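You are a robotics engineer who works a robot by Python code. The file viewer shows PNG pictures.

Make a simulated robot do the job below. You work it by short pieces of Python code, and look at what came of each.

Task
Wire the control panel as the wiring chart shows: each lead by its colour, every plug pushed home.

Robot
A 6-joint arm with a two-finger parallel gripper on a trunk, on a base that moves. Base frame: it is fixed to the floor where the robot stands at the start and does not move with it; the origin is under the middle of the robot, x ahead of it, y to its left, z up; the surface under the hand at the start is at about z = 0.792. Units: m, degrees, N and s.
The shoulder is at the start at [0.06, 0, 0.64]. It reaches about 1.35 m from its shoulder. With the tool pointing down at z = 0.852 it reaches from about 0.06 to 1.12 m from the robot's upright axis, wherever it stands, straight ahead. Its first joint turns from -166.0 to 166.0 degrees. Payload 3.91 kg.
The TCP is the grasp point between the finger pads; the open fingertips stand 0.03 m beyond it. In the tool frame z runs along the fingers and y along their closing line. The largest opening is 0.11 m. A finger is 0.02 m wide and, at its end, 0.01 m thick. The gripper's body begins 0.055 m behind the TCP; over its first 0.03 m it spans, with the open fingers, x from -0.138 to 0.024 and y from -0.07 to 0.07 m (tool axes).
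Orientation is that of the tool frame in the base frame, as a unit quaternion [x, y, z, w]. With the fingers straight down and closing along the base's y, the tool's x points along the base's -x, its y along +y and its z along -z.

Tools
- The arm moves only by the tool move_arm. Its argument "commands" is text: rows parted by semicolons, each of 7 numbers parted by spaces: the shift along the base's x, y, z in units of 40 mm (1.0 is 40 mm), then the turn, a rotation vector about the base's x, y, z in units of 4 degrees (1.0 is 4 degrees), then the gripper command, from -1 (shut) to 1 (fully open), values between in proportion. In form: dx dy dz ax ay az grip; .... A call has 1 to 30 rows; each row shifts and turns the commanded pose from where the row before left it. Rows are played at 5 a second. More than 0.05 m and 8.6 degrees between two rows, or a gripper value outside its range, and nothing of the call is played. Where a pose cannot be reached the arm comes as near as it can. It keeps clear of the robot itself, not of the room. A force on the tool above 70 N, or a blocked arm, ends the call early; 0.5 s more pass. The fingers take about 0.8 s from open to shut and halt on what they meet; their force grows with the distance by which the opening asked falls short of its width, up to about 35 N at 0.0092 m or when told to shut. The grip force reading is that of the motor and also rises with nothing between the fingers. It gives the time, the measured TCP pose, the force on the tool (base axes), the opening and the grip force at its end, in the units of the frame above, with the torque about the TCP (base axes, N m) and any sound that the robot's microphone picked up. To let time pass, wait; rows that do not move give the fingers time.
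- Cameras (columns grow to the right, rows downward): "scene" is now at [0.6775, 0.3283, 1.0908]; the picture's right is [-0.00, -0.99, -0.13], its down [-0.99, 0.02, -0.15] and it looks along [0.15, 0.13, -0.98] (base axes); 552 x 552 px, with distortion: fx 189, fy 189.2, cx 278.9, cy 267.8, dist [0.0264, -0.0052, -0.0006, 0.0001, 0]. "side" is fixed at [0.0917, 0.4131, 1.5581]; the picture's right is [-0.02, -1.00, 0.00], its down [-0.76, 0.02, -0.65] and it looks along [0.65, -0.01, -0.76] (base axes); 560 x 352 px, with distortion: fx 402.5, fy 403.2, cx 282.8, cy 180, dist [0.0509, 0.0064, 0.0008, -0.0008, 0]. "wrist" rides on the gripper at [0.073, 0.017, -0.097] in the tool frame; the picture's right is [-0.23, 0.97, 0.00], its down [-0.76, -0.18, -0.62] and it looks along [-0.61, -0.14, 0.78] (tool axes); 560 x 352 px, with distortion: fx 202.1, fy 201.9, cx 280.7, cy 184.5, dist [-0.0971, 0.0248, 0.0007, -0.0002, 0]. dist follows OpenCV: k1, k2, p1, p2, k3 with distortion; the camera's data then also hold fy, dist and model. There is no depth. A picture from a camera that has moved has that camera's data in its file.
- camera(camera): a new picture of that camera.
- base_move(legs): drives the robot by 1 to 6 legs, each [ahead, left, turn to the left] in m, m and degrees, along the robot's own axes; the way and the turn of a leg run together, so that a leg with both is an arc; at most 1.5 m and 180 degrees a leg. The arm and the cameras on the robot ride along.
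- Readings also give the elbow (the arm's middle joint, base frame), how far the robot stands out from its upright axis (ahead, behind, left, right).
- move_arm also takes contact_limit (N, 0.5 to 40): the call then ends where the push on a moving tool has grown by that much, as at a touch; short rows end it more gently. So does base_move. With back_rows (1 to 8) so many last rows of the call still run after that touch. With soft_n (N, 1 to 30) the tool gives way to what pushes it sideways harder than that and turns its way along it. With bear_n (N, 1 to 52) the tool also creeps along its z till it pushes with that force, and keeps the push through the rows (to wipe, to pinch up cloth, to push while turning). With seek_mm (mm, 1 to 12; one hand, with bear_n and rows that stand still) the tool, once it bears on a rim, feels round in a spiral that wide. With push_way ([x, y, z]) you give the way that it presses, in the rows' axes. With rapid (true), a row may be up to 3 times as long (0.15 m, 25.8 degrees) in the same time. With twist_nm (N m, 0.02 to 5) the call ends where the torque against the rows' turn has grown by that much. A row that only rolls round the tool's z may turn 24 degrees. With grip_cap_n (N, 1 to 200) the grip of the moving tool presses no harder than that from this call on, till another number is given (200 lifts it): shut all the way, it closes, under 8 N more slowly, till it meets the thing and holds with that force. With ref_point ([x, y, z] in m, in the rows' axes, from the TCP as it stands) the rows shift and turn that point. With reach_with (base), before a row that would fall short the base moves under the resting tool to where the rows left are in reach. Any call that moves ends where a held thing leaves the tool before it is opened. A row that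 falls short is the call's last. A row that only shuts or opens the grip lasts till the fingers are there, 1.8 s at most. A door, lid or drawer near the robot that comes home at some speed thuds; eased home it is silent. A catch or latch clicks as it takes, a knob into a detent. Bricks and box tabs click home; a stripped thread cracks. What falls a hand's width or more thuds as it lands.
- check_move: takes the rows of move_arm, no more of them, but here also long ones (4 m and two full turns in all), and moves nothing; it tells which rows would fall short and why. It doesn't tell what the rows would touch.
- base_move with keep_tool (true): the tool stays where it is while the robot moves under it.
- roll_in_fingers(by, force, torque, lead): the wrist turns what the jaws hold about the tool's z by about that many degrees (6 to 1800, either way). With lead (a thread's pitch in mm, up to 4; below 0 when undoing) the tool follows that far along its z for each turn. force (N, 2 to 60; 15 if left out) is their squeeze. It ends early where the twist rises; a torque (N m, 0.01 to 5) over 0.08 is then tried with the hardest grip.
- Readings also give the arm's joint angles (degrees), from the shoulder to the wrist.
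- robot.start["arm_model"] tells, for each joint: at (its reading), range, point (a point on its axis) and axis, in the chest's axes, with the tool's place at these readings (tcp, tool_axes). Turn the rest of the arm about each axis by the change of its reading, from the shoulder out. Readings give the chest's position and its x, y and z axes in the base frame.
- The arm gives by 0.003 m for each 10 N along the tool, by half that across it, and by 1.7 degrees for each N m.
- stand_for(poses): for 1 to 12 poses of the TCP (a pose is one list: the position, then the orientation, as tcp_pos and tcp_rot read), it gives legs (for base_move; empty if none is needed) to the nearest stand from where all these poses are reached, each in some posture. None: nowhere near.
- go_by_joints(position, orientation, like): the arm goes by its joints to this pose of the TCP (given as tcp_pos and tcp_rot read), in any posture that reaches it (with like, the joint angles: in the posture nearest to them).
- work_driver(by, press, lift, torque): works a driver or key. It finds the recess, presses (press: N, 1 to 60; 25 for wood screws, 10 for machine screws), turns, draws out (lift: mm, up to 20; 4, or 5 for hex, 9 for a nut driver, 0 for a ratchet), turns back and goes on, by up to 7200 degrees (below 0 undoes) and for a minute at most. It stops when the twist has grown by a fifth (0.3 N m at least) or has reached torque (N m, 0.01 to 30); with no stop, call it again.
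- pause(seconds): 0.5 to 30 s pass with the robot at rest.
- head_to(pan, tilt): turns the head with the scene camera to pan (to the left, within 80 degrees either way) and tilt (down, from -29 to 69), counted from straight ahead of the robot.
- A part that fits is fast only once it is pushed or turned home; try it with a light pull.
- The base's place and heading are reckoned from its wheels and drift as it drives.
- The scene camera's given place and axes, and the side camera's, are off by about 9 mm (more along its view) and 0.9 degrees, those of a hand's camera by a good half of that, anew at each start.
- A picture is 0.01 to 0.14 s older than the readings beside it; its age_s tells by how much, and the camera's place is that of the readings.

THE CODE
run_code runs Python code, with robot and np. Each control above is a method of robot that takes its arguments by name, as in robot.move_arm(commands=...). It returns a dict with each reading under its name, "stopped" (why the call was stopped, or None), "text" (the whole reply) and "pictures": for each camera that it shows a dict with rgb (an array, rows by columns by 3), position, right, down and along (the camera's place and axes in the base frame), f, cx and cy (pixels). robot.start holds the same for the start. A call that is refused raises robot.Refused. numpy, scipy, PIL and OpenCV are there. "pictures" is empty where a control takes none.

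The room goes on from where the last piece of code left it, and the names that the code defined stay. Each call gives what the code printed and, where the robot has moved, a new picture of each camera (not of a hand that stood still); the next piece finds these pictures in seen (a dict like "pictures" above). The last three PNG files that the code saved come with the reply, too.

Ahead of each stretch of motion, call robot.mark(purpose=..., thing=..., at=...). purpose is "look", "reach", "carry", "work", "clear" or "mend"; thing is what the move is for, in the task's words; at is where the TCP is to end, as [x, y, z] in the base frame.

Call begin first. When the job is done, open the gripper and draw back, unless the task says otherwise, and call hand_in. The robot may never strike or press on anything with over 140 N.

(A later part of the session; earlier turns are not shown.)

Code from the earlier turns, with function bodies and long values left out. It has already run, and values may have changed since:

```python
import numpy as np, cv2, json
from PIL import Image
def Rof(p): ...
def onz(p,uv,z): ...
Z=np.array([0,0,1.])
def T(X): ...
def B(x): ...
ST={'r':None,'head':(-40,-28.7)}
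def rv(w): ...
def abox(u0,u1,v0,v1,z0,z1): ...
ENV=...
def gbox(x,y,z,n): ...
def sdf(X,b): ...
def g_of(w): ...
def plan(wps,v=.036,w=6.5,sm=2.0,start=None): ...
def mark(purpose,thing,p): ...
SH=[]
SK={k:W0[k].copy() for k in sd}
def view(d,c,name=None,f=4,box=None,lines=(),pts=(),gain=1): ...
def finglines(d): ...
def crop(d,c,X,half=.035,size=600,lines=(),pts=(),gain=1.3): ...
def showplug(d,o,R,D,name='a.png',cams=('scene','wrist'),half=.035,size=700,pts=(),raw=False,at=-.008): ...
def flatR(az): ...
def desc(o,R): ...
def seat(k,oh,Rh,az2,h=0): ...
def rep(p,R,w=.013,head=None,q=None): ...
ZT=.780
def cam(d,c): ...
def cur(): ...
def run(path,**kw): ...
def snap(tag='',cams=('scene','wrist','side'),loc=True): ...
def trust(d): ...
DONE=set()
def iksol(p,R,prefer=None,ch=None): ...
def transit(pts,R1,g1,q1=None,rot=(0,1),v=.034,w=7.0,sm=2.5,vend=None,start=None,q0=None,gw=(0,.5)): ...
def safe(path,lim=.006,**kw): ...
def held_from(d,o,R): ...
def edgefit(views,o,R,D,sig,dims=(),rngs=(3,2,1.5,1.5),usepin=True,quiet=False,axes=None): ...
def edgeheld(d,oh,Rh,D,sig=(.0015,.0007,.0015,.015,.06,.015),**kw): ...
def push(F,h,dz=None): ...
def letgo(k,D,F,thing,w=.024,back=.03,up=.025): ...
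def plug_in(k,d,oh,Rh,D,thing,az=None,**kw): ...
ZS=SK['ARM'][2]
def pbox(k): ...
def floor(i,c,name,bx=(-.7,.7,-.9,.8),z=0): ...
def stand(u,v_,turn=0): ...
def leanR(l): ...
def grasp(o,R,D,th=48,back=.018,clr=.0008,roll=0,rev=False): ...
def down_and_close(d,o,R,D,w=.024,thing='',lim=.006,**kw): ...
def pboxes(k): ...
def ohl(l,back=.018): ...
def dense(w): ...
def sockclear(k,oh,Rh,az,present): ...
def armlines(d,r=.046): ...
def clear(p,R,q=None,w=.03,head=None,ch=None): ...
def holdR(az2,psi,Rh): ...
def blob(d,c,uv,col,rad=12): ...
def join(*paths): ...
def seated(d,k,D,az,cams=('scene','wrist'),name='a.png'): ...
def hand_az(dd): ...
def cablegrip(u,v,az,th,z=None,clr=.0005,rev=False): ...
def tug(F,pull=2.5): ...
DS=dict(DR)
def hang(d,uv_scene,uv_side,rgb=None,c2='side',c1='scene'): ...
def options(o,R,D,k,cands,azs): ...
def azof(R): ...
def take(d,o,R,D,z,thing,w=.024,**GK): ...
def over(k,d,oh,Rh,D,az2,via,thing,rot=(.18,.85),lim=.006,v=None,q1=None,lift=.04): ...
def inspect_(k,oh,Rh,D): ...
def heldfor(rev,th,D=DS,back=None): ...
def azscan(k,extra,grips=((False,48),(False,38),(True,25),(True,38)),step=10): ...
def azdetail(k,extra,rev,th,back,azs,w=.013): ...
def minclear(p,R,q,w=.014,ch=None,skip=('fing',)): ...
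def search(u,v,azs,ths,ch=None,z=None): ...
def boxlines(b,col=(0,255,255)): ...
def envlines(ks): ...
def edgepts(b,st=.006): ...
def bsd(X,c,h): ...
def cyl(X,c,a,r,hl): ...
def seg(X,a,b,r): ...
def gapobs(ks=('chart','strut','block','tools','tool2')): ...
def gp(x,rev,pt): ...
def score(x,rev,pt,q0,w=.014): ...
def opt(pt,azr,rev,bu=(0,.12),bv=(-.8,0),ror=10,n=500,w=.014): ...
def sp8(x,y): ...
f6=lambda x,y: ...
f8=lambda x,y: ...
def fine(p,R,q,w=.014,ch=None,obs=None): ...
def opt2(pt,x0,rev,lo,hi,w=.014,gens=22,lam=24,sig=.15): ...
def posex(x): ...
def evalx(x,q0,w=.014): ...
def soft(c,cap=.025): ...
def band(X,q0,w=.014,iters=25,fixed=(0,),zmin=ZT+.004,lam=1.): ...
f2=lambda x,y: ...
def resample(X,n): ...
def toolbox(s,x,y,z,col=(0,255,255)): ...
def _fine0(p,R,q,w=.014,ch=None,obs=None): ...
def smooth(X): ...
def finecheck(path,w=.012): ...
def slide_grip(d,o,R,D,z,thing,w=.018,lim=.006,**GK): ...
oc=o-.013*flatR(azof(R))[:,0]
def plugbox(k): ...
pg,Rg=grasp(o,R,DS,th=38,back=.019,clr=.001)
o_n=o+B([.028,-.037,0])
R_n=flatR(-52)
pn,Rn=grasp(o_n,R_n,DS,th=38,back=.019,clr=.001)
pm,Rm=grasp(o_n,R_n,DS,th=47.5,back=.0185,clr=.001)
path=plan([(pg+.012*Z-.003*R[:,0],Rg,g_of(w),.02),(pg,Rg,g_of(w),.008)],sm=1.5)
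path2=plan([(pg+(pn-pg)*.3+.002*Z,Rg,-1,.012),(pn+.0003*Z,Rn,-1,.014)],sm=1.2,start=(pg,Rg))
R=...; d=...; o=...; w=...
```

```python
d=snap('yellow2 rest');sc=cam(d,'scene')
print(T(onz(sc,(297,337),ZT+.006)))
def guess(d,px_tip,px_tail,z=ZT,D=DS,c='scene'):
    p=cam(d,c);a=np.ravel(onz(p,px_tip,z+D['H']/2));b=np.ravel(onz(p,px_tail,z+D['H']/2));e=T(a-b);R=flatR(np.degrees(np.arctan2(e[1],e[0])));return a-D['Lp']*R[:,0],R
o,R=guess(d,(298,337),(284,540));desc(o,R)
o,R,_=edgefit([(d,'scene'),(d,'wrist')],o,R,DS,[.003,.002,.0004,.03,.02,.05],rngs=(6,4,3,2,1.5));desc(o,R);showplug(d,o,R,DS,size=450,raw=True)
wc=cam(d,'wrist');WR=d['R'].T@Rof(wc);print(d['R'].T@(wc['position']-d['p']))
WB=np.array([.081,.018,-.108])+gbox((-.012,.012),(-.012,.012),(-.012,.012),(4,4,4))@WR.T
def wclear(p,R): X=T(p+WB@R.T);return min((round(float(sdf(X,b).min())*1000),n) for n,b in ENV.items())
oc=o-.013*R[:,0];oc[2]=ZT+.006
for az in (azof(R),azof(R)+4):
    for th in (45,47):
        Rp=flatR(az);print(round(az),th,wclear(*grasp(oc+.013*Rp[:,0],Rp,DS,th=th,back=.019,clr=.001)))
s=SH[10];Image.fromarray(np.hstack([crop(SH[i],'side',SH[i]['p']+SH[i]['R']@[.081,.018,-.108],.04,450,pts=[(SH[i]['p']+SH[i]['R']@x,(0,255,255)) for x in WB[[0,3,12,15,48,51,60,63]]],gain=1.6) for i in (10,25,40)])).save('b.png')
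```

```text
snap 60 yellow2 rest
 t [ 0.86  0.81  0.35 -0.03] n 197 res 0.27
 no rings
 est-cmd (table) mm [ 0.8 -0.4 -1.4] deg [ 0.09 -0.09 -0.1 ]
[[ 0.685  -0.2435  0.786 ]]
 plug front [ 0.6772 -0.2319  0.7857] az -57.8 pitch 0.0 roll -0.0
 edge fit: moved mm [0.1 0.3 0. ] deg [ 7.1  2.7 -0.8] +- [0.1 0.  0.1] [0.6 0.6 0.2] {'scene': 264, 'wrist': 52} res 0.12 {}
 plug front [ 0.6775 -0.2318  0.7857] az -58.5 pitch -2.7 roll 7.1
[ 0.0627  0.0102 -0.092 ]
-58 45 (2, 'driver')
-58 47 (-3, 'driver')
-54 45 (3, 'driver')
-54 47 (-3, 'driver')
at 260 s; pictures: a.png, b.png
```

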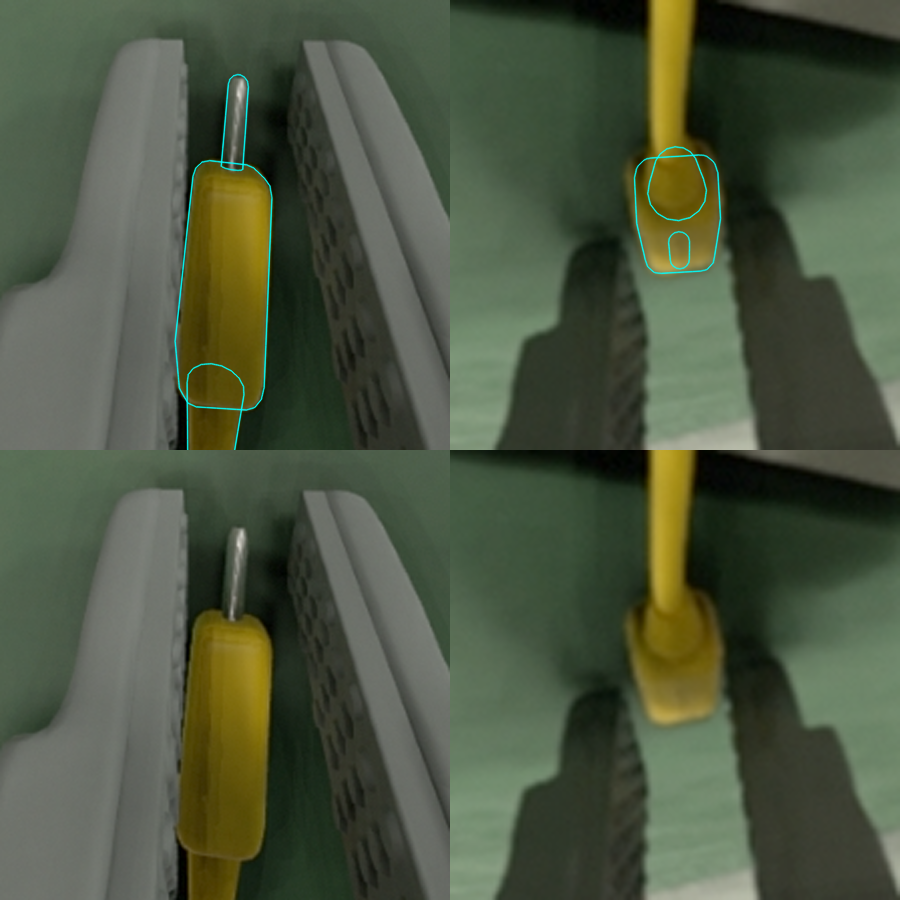

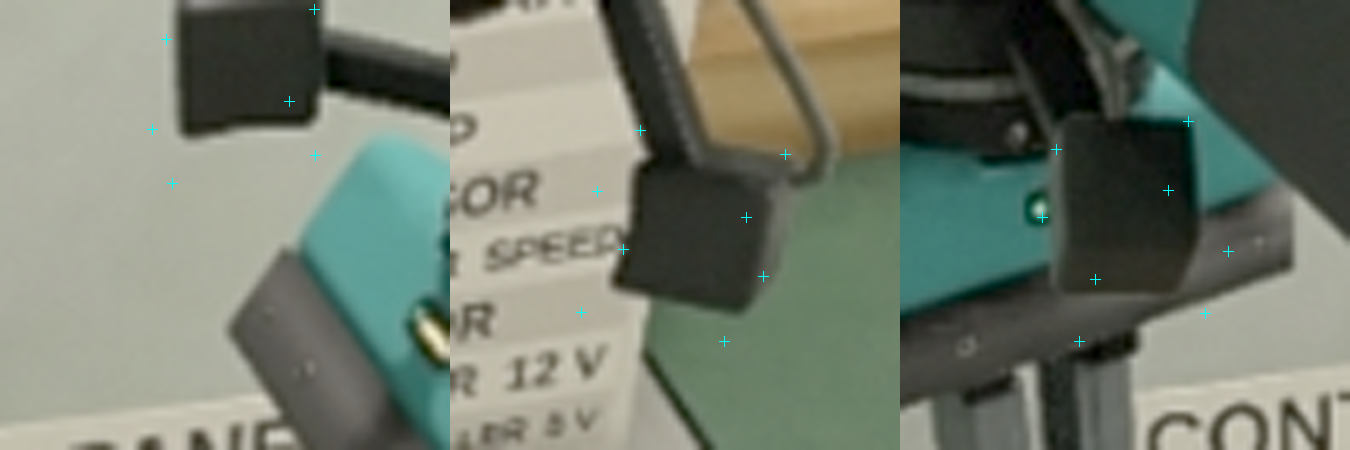

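```python
trust(d);of=o.copy();of[2]=ZT+.0057;Rf=flatR(azof(R)+1);pg,Rg=grasp(of,Rf,DS,th=44,back=.0195,clr=.001);w=.019;print(wclear(pg,Rg))
p0,R0=cur();path=plan([(p0+(pg-p0)*.5+.002*Z,Rg,g_of(w),.009),(pg,Rg,g_of(w),.009)],sm=1);path=[(a_,b_,g_of(w)) for a_,b_,c_ in path]
print([wclear(a_,b_) for a_,b_,c_ in path])
mark('mend','second yellow plug',pg);r=run(path+[path[-1]],contact_limit=4)
if not r['stopped']:
    r=run([(pg,Rg,-1)]*2);d=snap('yellow2 closed');oh,Rh=held_from(d,o,Rf@rv([0,np.radians(2.5),0]));oh,Rh=edgeheld(d,oh,Rh,DS,sig=(.003,.0005,.0006,.01,.03,.01),rngs=(6,4,3,2,1.5));showplug(d,d['p']+d['R']@oh,d['R']@Rh,DS,size=450,raw=True)
    for az in (90,100):print(az,end='');ps,Rs=seat('cSPEED',oh,Rh,az);[rep(ps,Rs,.012,q=q) for q in iksol(ps,Rs)]
```

```text
(4, 'driver')
[(5, 'driver'), (6, 'driver'), (5, 'driver'), (4, 'driver')]
t 261.8 tcpT [ 0.6595 -0.206   0.8111] F(T) [-0.4 -0.7 -0.8] tq [-0.03, 0.0, -0.02] w 0.0187 gf 0.1 stop: None
t 262.5 tcpT [ 0.6599 -0.204   0.8097] F(T) [-0.4 -0.2  0.5] tq [0.0, -0.02, 0.01] w 0.011 gf 35.1 stop: None
    mean force: [-0.21, 0.05, 0.23]
snap 61 yellow2 closed
 t [ 0.94  0.67  0.37 -0.04] n 193 res 0.26
 no rings
 est-cmd (table) mm [ 0.4 -1.   0.4] deg [ 0.24  0.19 -0.01]
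 held [-6.5  0.  39.7] lean 46.2
 edge fit: moved mm [ 0.7 -0.4 -0.2] deg [-0.2  0.4 -0.9] +- [0.  0.1 0.2] [0.5 0.8 0.2] {'scene': 176, 'wrist': 12} res 0.26 {}
 in hand [-6.8 -0.4 40.4] lean 46.6 side -0.9 roll 0.2 tip [-16.4  -0.6  50.6]
90 q [-44.  11. 107. -35.  90. -48.] err 0.0000 {'fing': '5 ctrl', 'body': '35 PcLAMP', 'head': '7 ctrl', 'neck': '60 ctrl'}
 q [-44.  11. 107. 145. -90. 132.] err 0.0000 {'fing': '5 ctrl', 'body': '35 PcLAMP', 'head': '7 ctrl', 'neck': '60 ctrl'}
100 q [-46.   9. 110. -39.  85. -54.] err 0.0000 {'fing': '5 ctrl', 'body': '28 PcLAMP', 'head': '7 ctrl', 'neck': '58 sensor'}
 q [-46.   9. 110. 141. -85. 126.] err 0.0000 {'fing': '5 ctrl', 'body': '28 PcLAMP', 'head': '7 ctrl', 'neck': '58 sensor'}
at 263 s; pictures: scene, wrist, side, a.png
```

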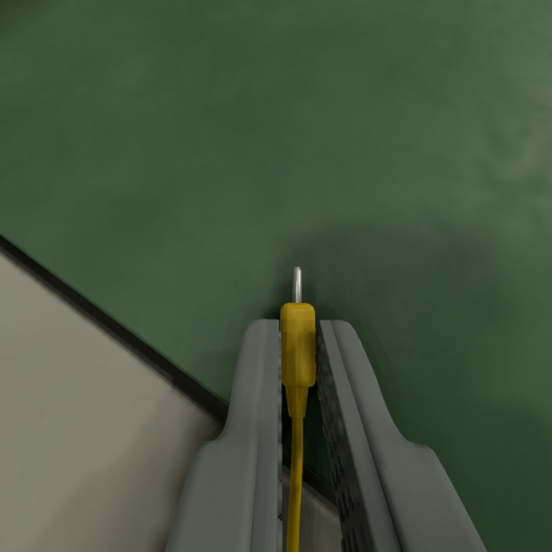

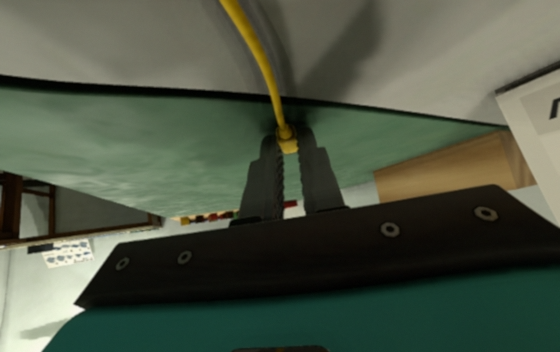

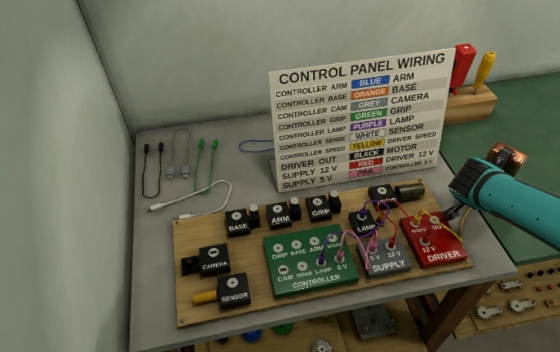

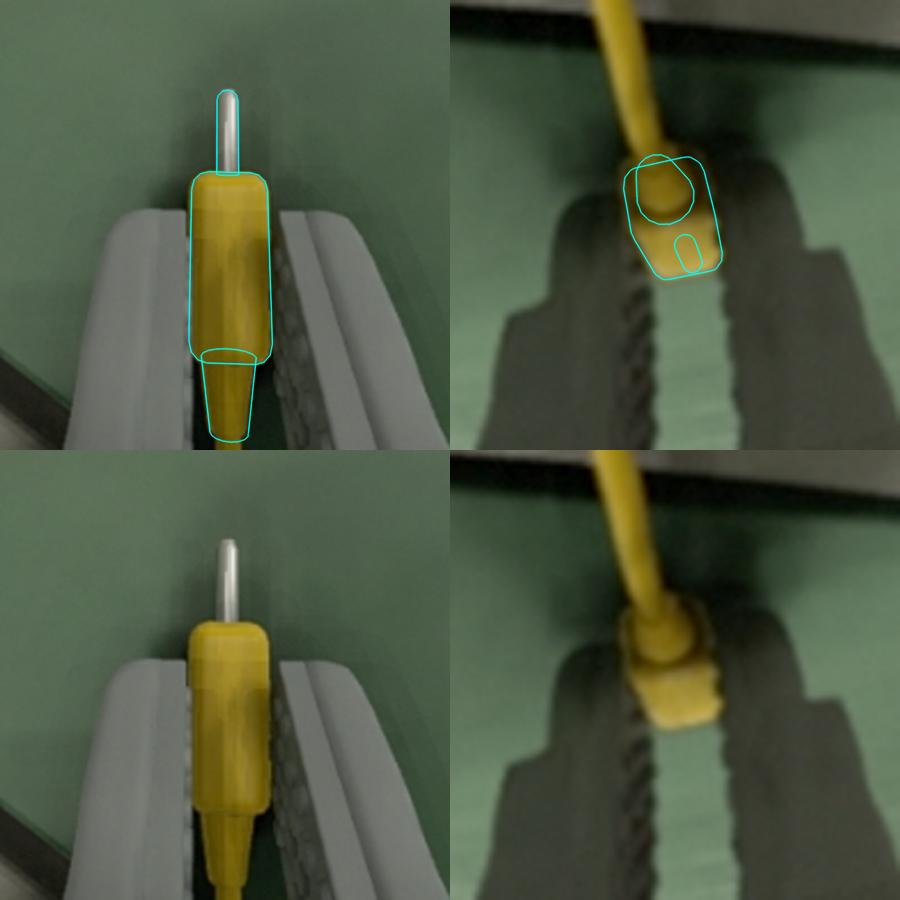

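```python
trust(d);p0,R0=cur();oh=np.array([-.0068,-.0002,.0403]);Rh=leanR(46.4);ps,Rs=seat('cSPEED',oh,Rh,92);pe=ps+.028*Z;print(T(pe))
q1=iksol(pe,Rs,np.array([-44,11,107,-35,90,-48.]))[0]
path=transit([p0+B([.003,-.004,.045]),B([.62,-.16,.96]),B([.56,-.04,1.04]),B([.565,.12,1.02]),pe+B([.004,.035,.05]),pe+B([.004,.025,.006]),pe],Rs,-1,q1=q1,rot=(.12,.75),v=[.018,.032,.034,.034,.032,.02,.012])
if safe(path):
    mark('carry','second yellow plug',pe);r=run(path+[path[-1]]);d,o2,R2=inspect_('cSPEED',oh,Rh,DS)
```

```text
[0.6083 0.2076 0.8756]
39 rows; ikerr 0.0000 q end [-45.   9. 106. -36.  91. -50.] max dq [3. 2. 1. 2. 3. 8.] | J5 [39. 97.]
  clear: {'fing': '4 table2@0', 'body': '44 mot2@0', 'wcam': '3 driver@0', 'head': '35 ctrl@38'}
NOT SAFE 1.3846711034379466e-05 [('wcam', (0.0030351541550207757, 'driver', 0))]
at 263 s; pictures: none, as the robot has not moved
```

```python
if safe(path,.002) and safe(path[2:],.006):
    mark('carry','second yellow plug',pe);r=run(path+[path[-1]]);d,o2,R2=inspect_('cSPEED',oh,Rh,DS)
```

```text
39 rows; ikerr 0.0000 q end [-45.   9. 106. -36.  91. -50.] max dq [3. 2. 1. 2. 3. 8.] | J5 [39. 97.]
  clear: {'fing': '4 table2@0', 'body': '44 mot2@0', 'wcam': '3 driver@0', 'head': '35 ctrl@38'}
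37 rows; ikerr 0.0000 q end [-45.   9. 106. -36.  91. -50.] max dq [3. 2. 1. 2. 3. 8.] | J5 [40. 97.]
  clear: {'fing': '22 table2@0', 'wcam': '22 driver@0', 'head': '35 ctrl@36'}
t 271.2 tcpT [0.6085 0.2086 0.8757] F(T) [ 0.3  1.1 -0.1] tq [0.01, -0.01, 0.04] w 0.0109 gf 34.4 stop: None
snap 62 above cSPEED
 t [-1.67  0.18  0.32 -0.05] n 198 res 0.20
 rings 2 + 2 bad 0 shift [-0.1  0.2  0.4 -0.3  0.2  0.7] res 0.4
 est-cmd (table) mm [-0.2  0.8  0.8] deg [ 0.19  0.32 -0.02]
 edge fit: moved mm [ 0.1 -0.1 -0.5] deg [-0.2 -3.3 -0.4] +- [0.1 0.1 0.2] [0.7 0.7 0.2] {'scene': 171, 'wrist': 16} res 0.17 {}
 in hand [-6.5 -0.3 40.7] lean 43.1 side -0.4 roll 0.2 tip [-16.7  -0.4  50.3]
tip-socket [-0.3249  1.2882 14.6353] prior tip [-16.5  -0.2  50.4]
at 271 s; pictures: scene, wrist, side, a.png
```

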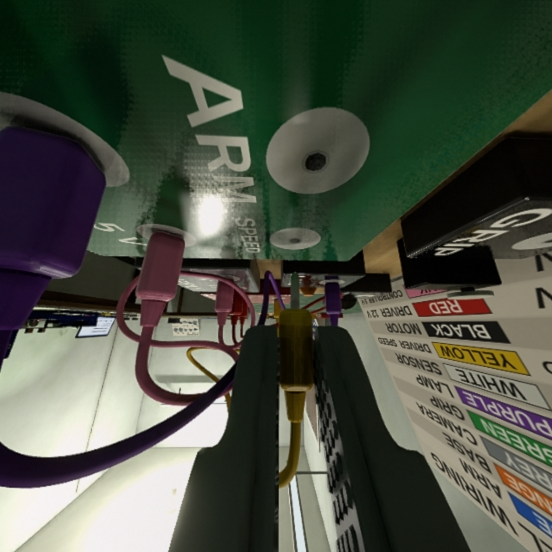

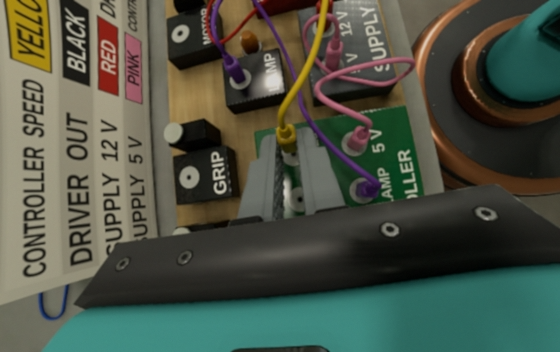

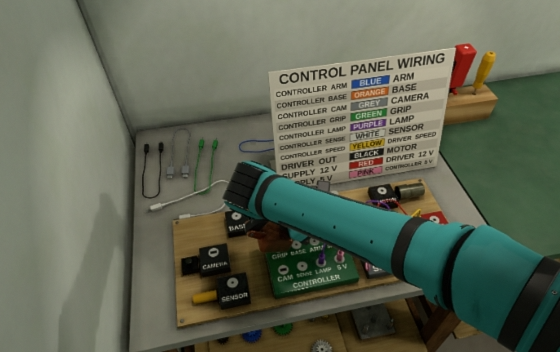

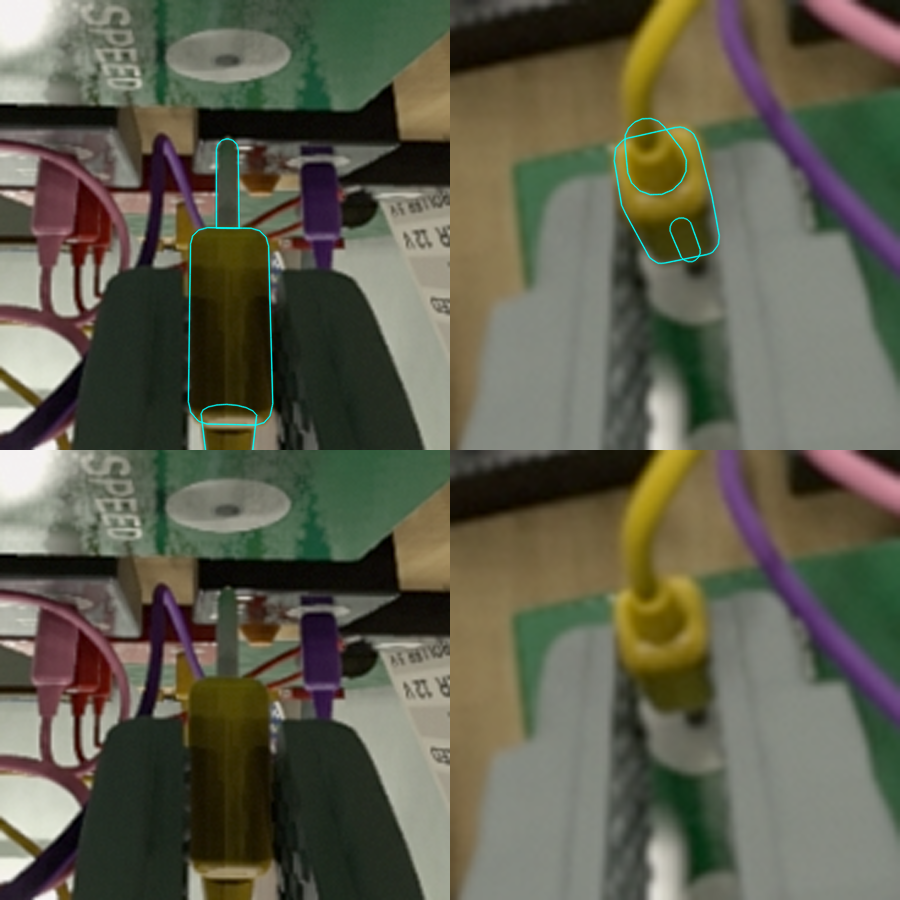

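```python
Rh=leanR(45.2);oh=np.array([-.0166,-.0003,.05035])-Rh[:,0]*DS['Lp'];rep(*seat('cSPEED',oh,Rh,92),.02)
r=plug_in('cSPEED', d, oh, Rh, DS, 'yellow plug in CONTROLLER SPEED',az=92,w=.019,back=.035,up=.025)
print(DONE);d=SH[-1]
if r:seated(d,'cSPEED',DS,92)
```

```text
q [-45.  10. 108. -37.  89. -48.] err 0.0000 {'fing': '5 ctrl', 'body': '33 PcLAMP', 'head': '5 ctrl', 'neck': '56 ctrl'}
shift [  0.1  -0.  -29.2]
t 273.1 tcpT [0.6091 0.2091 0.8587] F(T) [ 0.7 -1.3  2. ] tq [-0.1, -0.01, 0.0] w 0.0109 gf 35.2 stop: None
    mean force: [0.18, -0.32, 2.58]
   F [ 0.1 -0.3  2.6] front h 11.6 []
t 275.2 tcpT [0.6074 0.2093 0.8465] F(T) [-1.  -1.  15.1] tq [-0.45, -0.01, -0.03] w 0.0109 gf 35.3 stop: None
    mean force: [-0.61, -1.35, 14.61]
    heard: snap
   F [-0.9 -1.2 14.6] front h -0.4 ['heard: snap']
t 276.3 tcpT [0.6075 0.2089 0.8468] F(T) [ 0.2 -0.4  2.5] tq [-0.09, 0.02, -0.01] w 0.0109 gf 35.0 stop: None
    mean force: [-0.32, -0.2, 2.0]
   pull [-0.4 -0.1  2. ] rose 0.3 []
t 277.2 tcpT [0.6085 0.2079 0.8488] F(T) [-0.3  0.8 -2.5] tq [0.14, 0.07, 0.0] w 0.0109 gf 35.2 stop: None
    mean force: [-0.16, 1.46, -2.41]
   pull [ 0.1  1.5 -2.4] rose 2.0 []
t 277.9 tcpT [0.6094 0.2076 0.8478] F(T) [-0.2  0.   0.3] tq [0.03, 0.0, 0.02] w 0.0187 gf 0.0 stop: None
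t 279.3 tcpT [0.6073 0.2325 0.8976] F(T) [-1.   0.5  0.2] tq [0.05, -0.02, 0.02] w 0.0187 gf 0.0 stop: None
snap 63 left cSPEED
 t [-0.26  0.02  0.71 -0.73] n 198 res 0.16
 rings 2 + 2 bad 2 shift [-0.1  0.9 -0.4 -1.3 -0.9 -0.1] res 5.1
 est-cmd (table) mm [-0.8  0.5 -0.6] deg [ 0.1  -0.4  -0.06]
{'cLAMP', 'd12V', 'c5V', 'cSPEED', 's12V', 'dSPEED', 's5V', 'LAMP'}
 edge fit: moved mm [-0.4 -0.   0. ] deg [ 1.9 -0.6  0. ] +- [0.2 0.1 0.3] [1.7 0.9 0.5] {'scene': 87, 'wrist': 32} res 0.24 {}
cSPEED front face over the socket, mm [0.  0.  0.4]
at 279 s; pictures: scene, wrist, side, a.png
```

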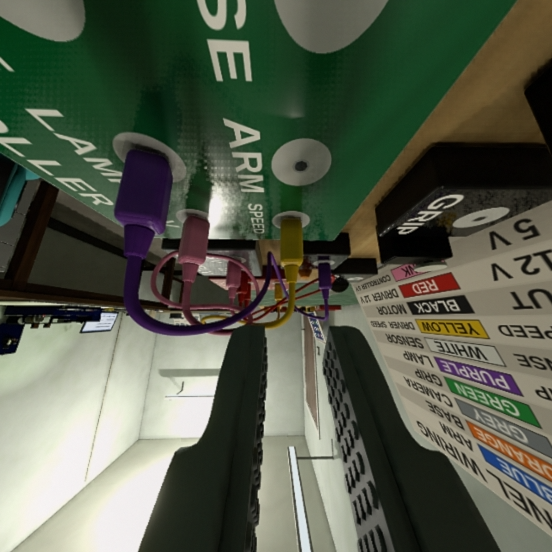

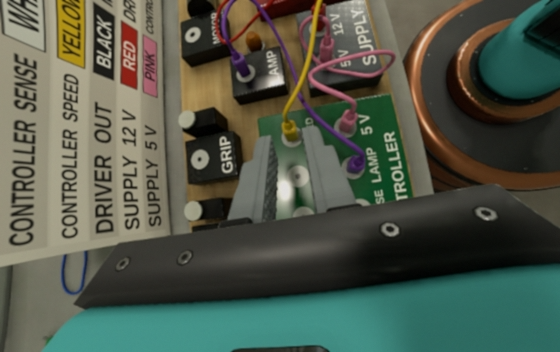

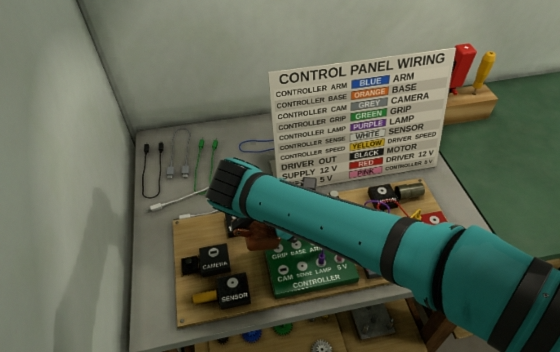

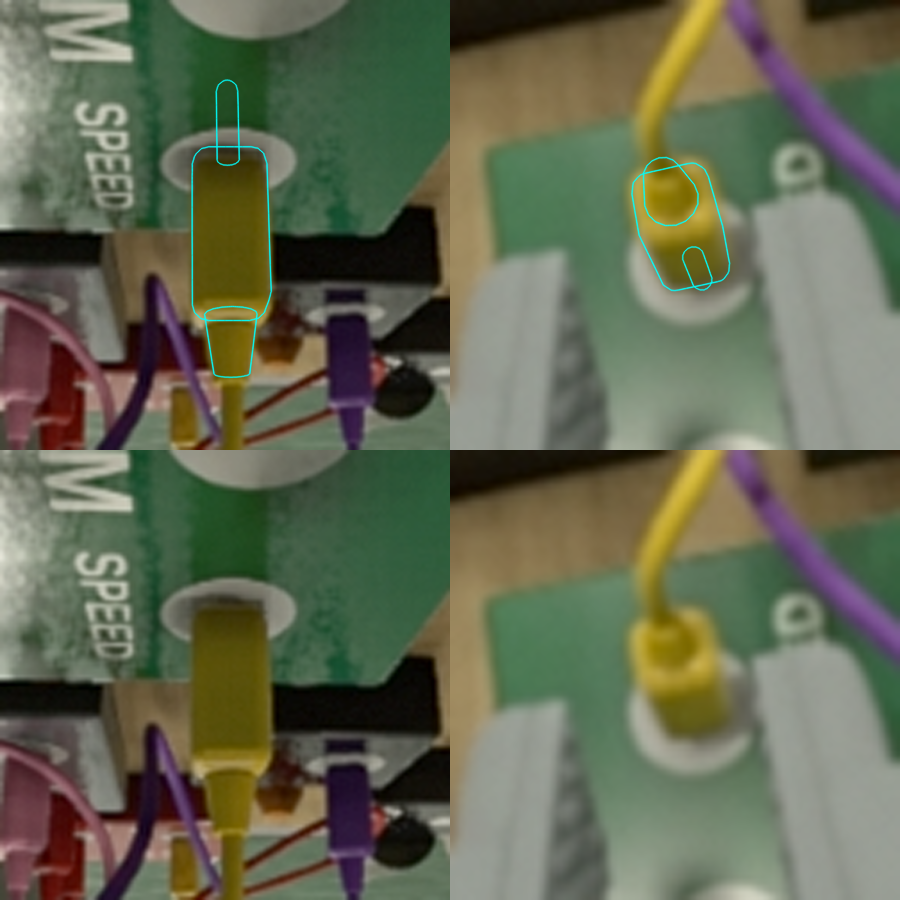

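```python
print(ST['r']['head pan, tilt'],SH[62]['head'])
d=snap('left cSPEED b');seated(d,'cSPEED',DS,92)
Image.fromarray(np.hstack([crop(dd,'scene',SK[k]+.012*Z,.03,600,gain=1.6) for dd,k in ((d,'cSPEED'),(SH[57],'dSPEED'))])).save('a.png')
view(d,'scene','b.png',f=2,pts=[(SK[k],(255,0,255)) for k in SK],lines=finglines(d),gain=1.3)
```

```text
[0.1, 29.9] (0.1, 29.9)
snap 64 left cSPEED b
 t [-0.23  0.02  0.72 -0.75] n 198 res 0.16
 rings 2 + 2 bad 2 shift [-0.1  0.9 -0.3 -1.3 -0.9 -0.1] res 5.3
 est-cmd (table) mm [-0.8  0.6 -0.5] deg [ 0.1  -0.4  -0.06]
 edge fit: moved mm [-0.4 -0.   0. ] deg [ 1.8 -0.7  0.1] +- [0.2 0.1 0.3] [1.7 0.9 0.5] {'scene': 87, 'wrist': 32} res 0.23 {}
cSPEED front face over the socket, mm [0.  0.  0.4]
at 279 s; pictures: a.png, b.png
```

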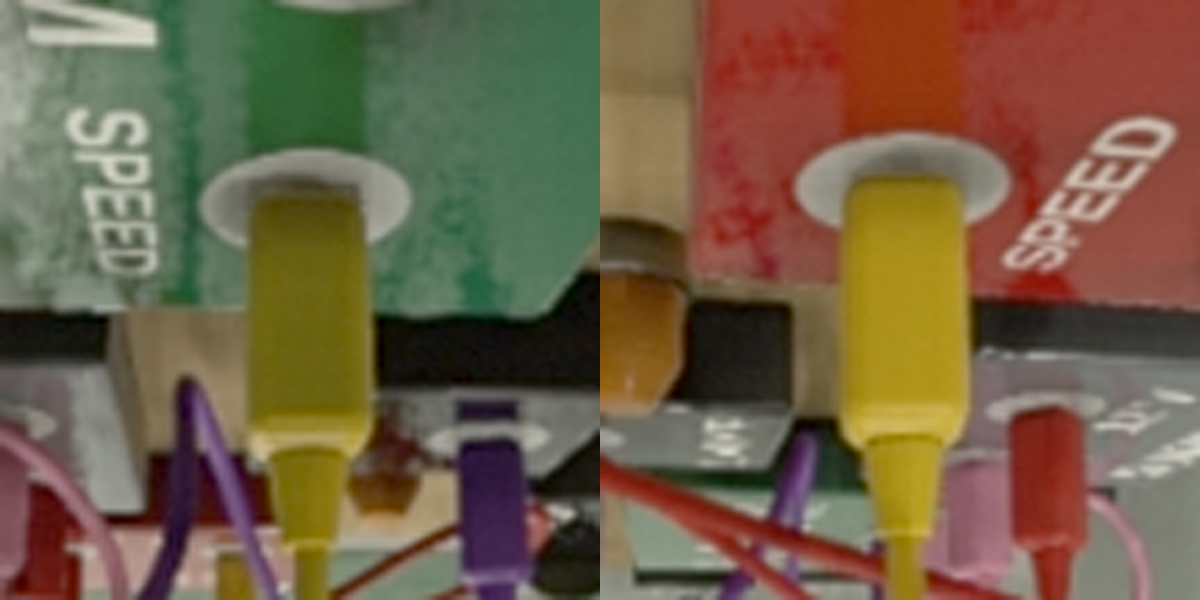

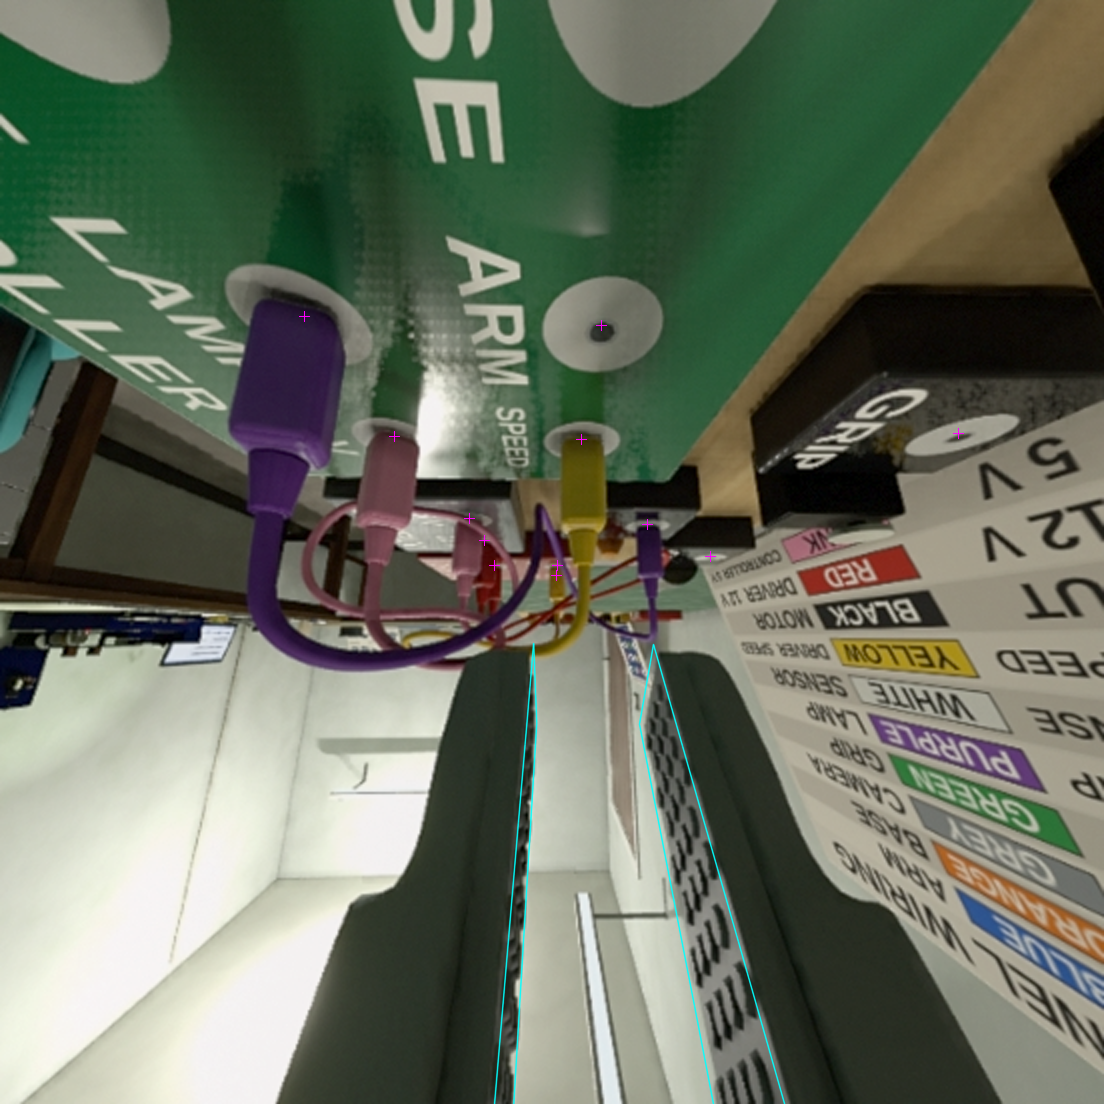

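```python
o=B([.796,.574,ZT+.0057]);R=flatR(100)
for s in (SH[47],):
    o1,R1,_=edgefit([(s,'side'),(s,'wrist')],o,R,DS,[.003,.003,.0005,.2,.02,.08],rngs=(3,2,1.5),usepin=False);desc(o1,R1)
showplug(s,o1,R1,DS,cams=('side','wrist'),size=450,raw=True,half=.04)
for th in (30,36,42,48):
    pg,Rg=grasp(o,R,DS,th=th);so=iksol(pg,Rg);print(th,end='');rep(pg,Rg,.024,q=so[0])
azscan('SENSOR',[],grips=((False,35),(False,42)))
```

```text
edge fit: moved mm [1.6 1.2 0.2] deg [ 8.1  0.3 -0.4] +- [0.8 1.  0.4] [5.3 1.  3. ] {'side': 19, 'wrist': 27} res 0.10 {}
 plug front [0.7946 0.5753 0.7859] az 99.6 pitch -0.4 roll 8.1
30 q [-43.  32.  76.  31.  64. -81.] err 0.0000 {'fing': '1 table', 'body': '55 board', 'head': '18 wallL', 'neck': '49 wallL'}
36 q [-41.  32.  78.  39.  62. -86.] err 0.0000 {'fing': '1 table', 'body': '49 board', 'wcam': '53 table', 'head': '29 wallL'}
42 q [-40.  31.  80.  46.  62. -92.] err 0.0000 {'fing': '1 table', 'body': '43 board', 'wcam': '38 table', 'head': '41 wallL'}
48 q [-39.  31.  82.  54.  62. -97.] err 0.0000 {'fing': '1 table', 'body': '36 board', 'wcam': '22 table', 'head': '52 wallL'}
  SENSOR +  nor 35 -180:26 -170:24 -160:18 -150:13 -140:6 130:6 140:6 150:13 160:18 170:24
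  SENSOR +  nor 42 -180:38 -170:36 -160:32 -150:24 -140:16 130:19 140:19 150:24 160:32 170:36
at 279 s; pictures: a.png
```

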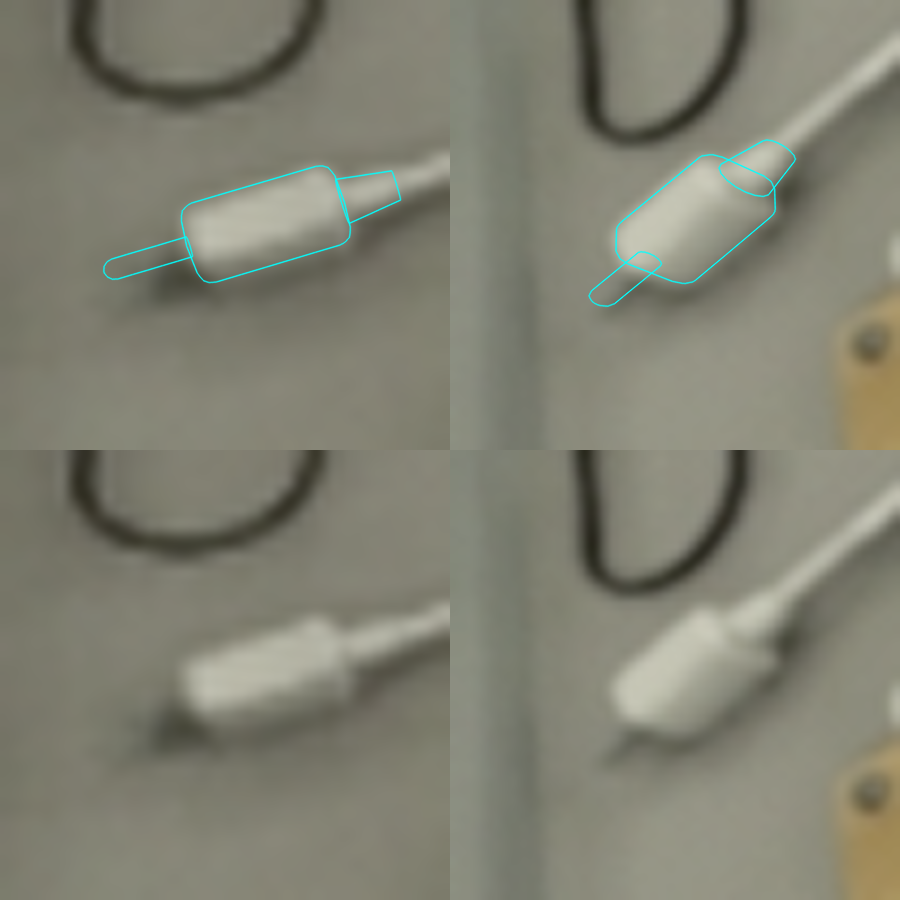

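```python
o=o1;R=flatR(99.6);GK=dict(th=42,back=.018);ST['est']=SH[64]['cmd']
pg,Rg=grasp(o,R,DS,**GK);ph=pg-.025*Rg[:,2]+.03*Z
path=transit([B([.615,.26,.95]),B([.72,.42,.95]),ph+B([0,-.02,.03]),ph],Rg,g_of(.02),rot=(0.05,.9),v=[.03,.036,.034,.02])
if safe(path,.012):
    mark('reach','first white plug',pg);r=run(path+[path[-1]]);d=snap('above white1')
    o,R,_=edgefit([(d,'scene'),(d,'wrist')],o,R,DS,[.002,.002,.001,.15,.08,.06],rngs=(5,3,2,1.5));desc(o,R);showplug(d,o,R,DS,size=450,raw=True)
```

```text
18 rows; ikerr 0.0000 q end [-39.  29.  78.  45.  65. -89.] max dq [1. 2. 4. 6. 5. 4.] | J5 [65. 97.]
  clear: {'fing': '30 PcLAMP@0'}
t 283.5 tcpT [0.8021 0.5286 0.8581] F(T) [0.8 0.3 0.2] tq [-0.01, -0.01, 0.0] w 0.0187 gf 0.1 stop: None
snap 65 above white1
 t [-1.3  -0.15  2.5  -0.09] n 180 res 0.24
 no rings
 est-cmd (table) mm [-0.3 -1.1 -1.1] deg [ 0.15  0.36 -0.2 ]
 edge fit: moved mm [-0.1  1.5  0.3] deg [7.4 1.  3.1] +- [0.1 0.1 0.3] [1.6 1.3 0.3] {'scene': 113, 'wrist': 48} res 0.07 {}
 plug front [0.7931 0.575  0.7862] az 102.8 pitch -0.8 roll 7.5
at 284 s; pictures: scene, wrist, side, a.png
```

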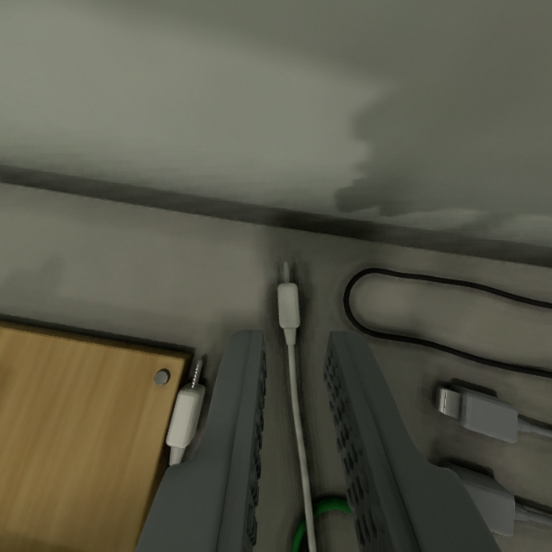

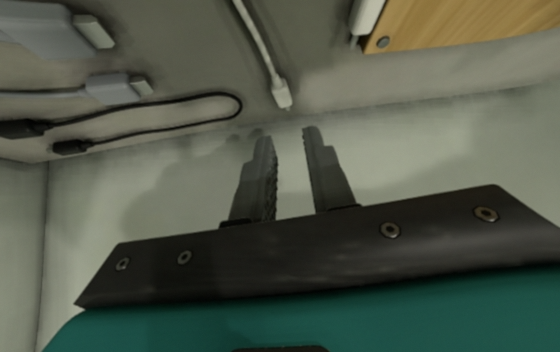

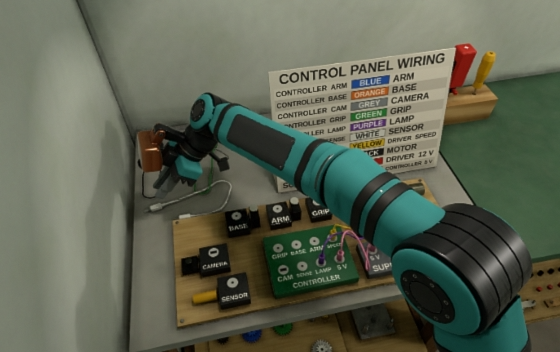

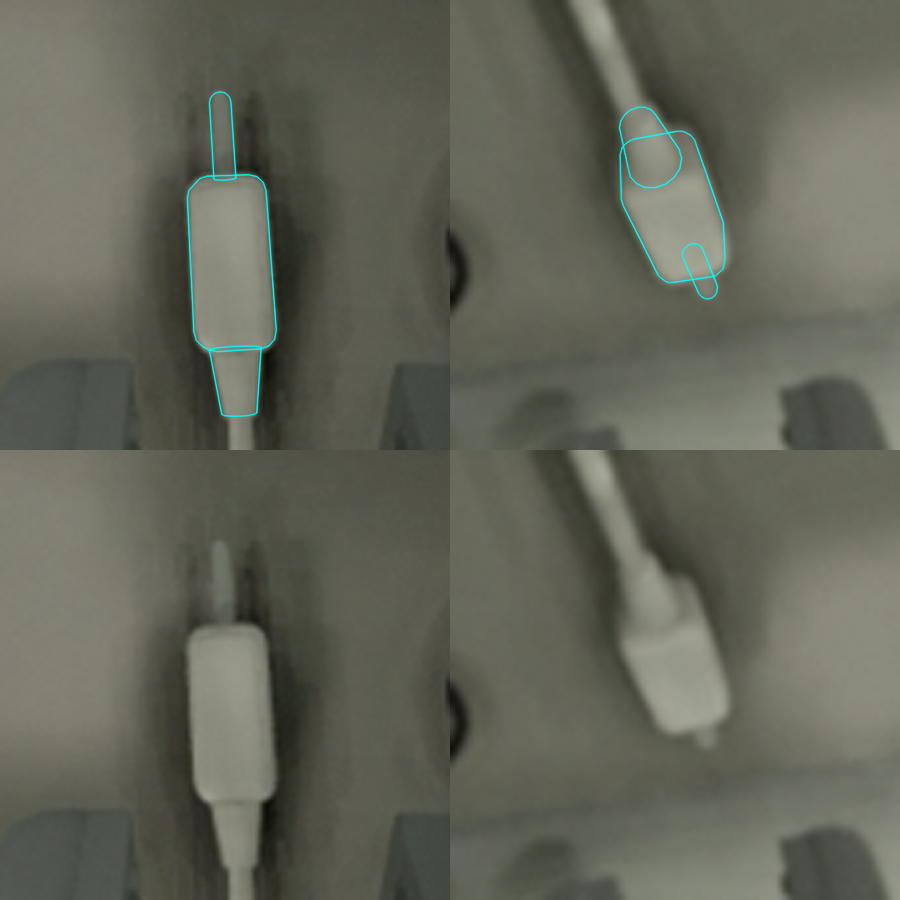

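```python
dW=d
d,oh,Rh=take(d,o,R,DS,ZT,'first white plug',w=.02,**GK)
Image.fromarray(np.vstack([np.hstack([view(dW,'scene',None,7,(425,365,552,460),gain=1.8),view(dW,'wrist',None,7,(0,0,127,95),gain=1.8)]),np.hstack([view(d,'scene',None,7,(425,365,552,460),gain=1.8),view(d,'wrist',None,7,(0,40,127,135),gain=1.8)])])).save('b.png')
```

```text
5 rows; ikerr 0.0000 q end [-40.  32.  80.  46.  64. -93.] max dq [0. 1. 0. 0. 0. 2.] | J5 [64. 65.]
  clear: {'fing': '1 table@4', 'body': '43 board@4', 'wcam': '38 table@4', 'head': '38 wallL@4'}
t 286.0 tcpT [0.8002 0.5458 0.8092] F(T) [-0.4  0.5 -0.4] tq [0.03, -0.01, 0.01] w 0.0109 gf 35.1 stop: None
    mean force: [0.04, -0.02, -0.15]
snap 66 first white plug closed
 t [-1.04 -0.1   2.68 -0.07] n 176 res 0.28
 no rings
 est-cmd (table) mm [ 0.1  0.3 -0.4] deg [ 0.   -0.02 -0.15]
 held [-6.7  0.  37.9] lean 42.0
 edge fit: moved mm [-0.   0.   0.2] deg [0.4 0.3 0.1] +- [0.1 0.1 0.3] [0.5 0.7 0.2] {'scene': 182, 'wrist': 14} res 0.15 {}
 in hand [-6.8  0.  37.8] lean 42.3 side 0.1 roll -0.4 tip [-17.2   0.   47.2]
at 286 s; pictures: scene, wrist, side, a.png, b.png
```

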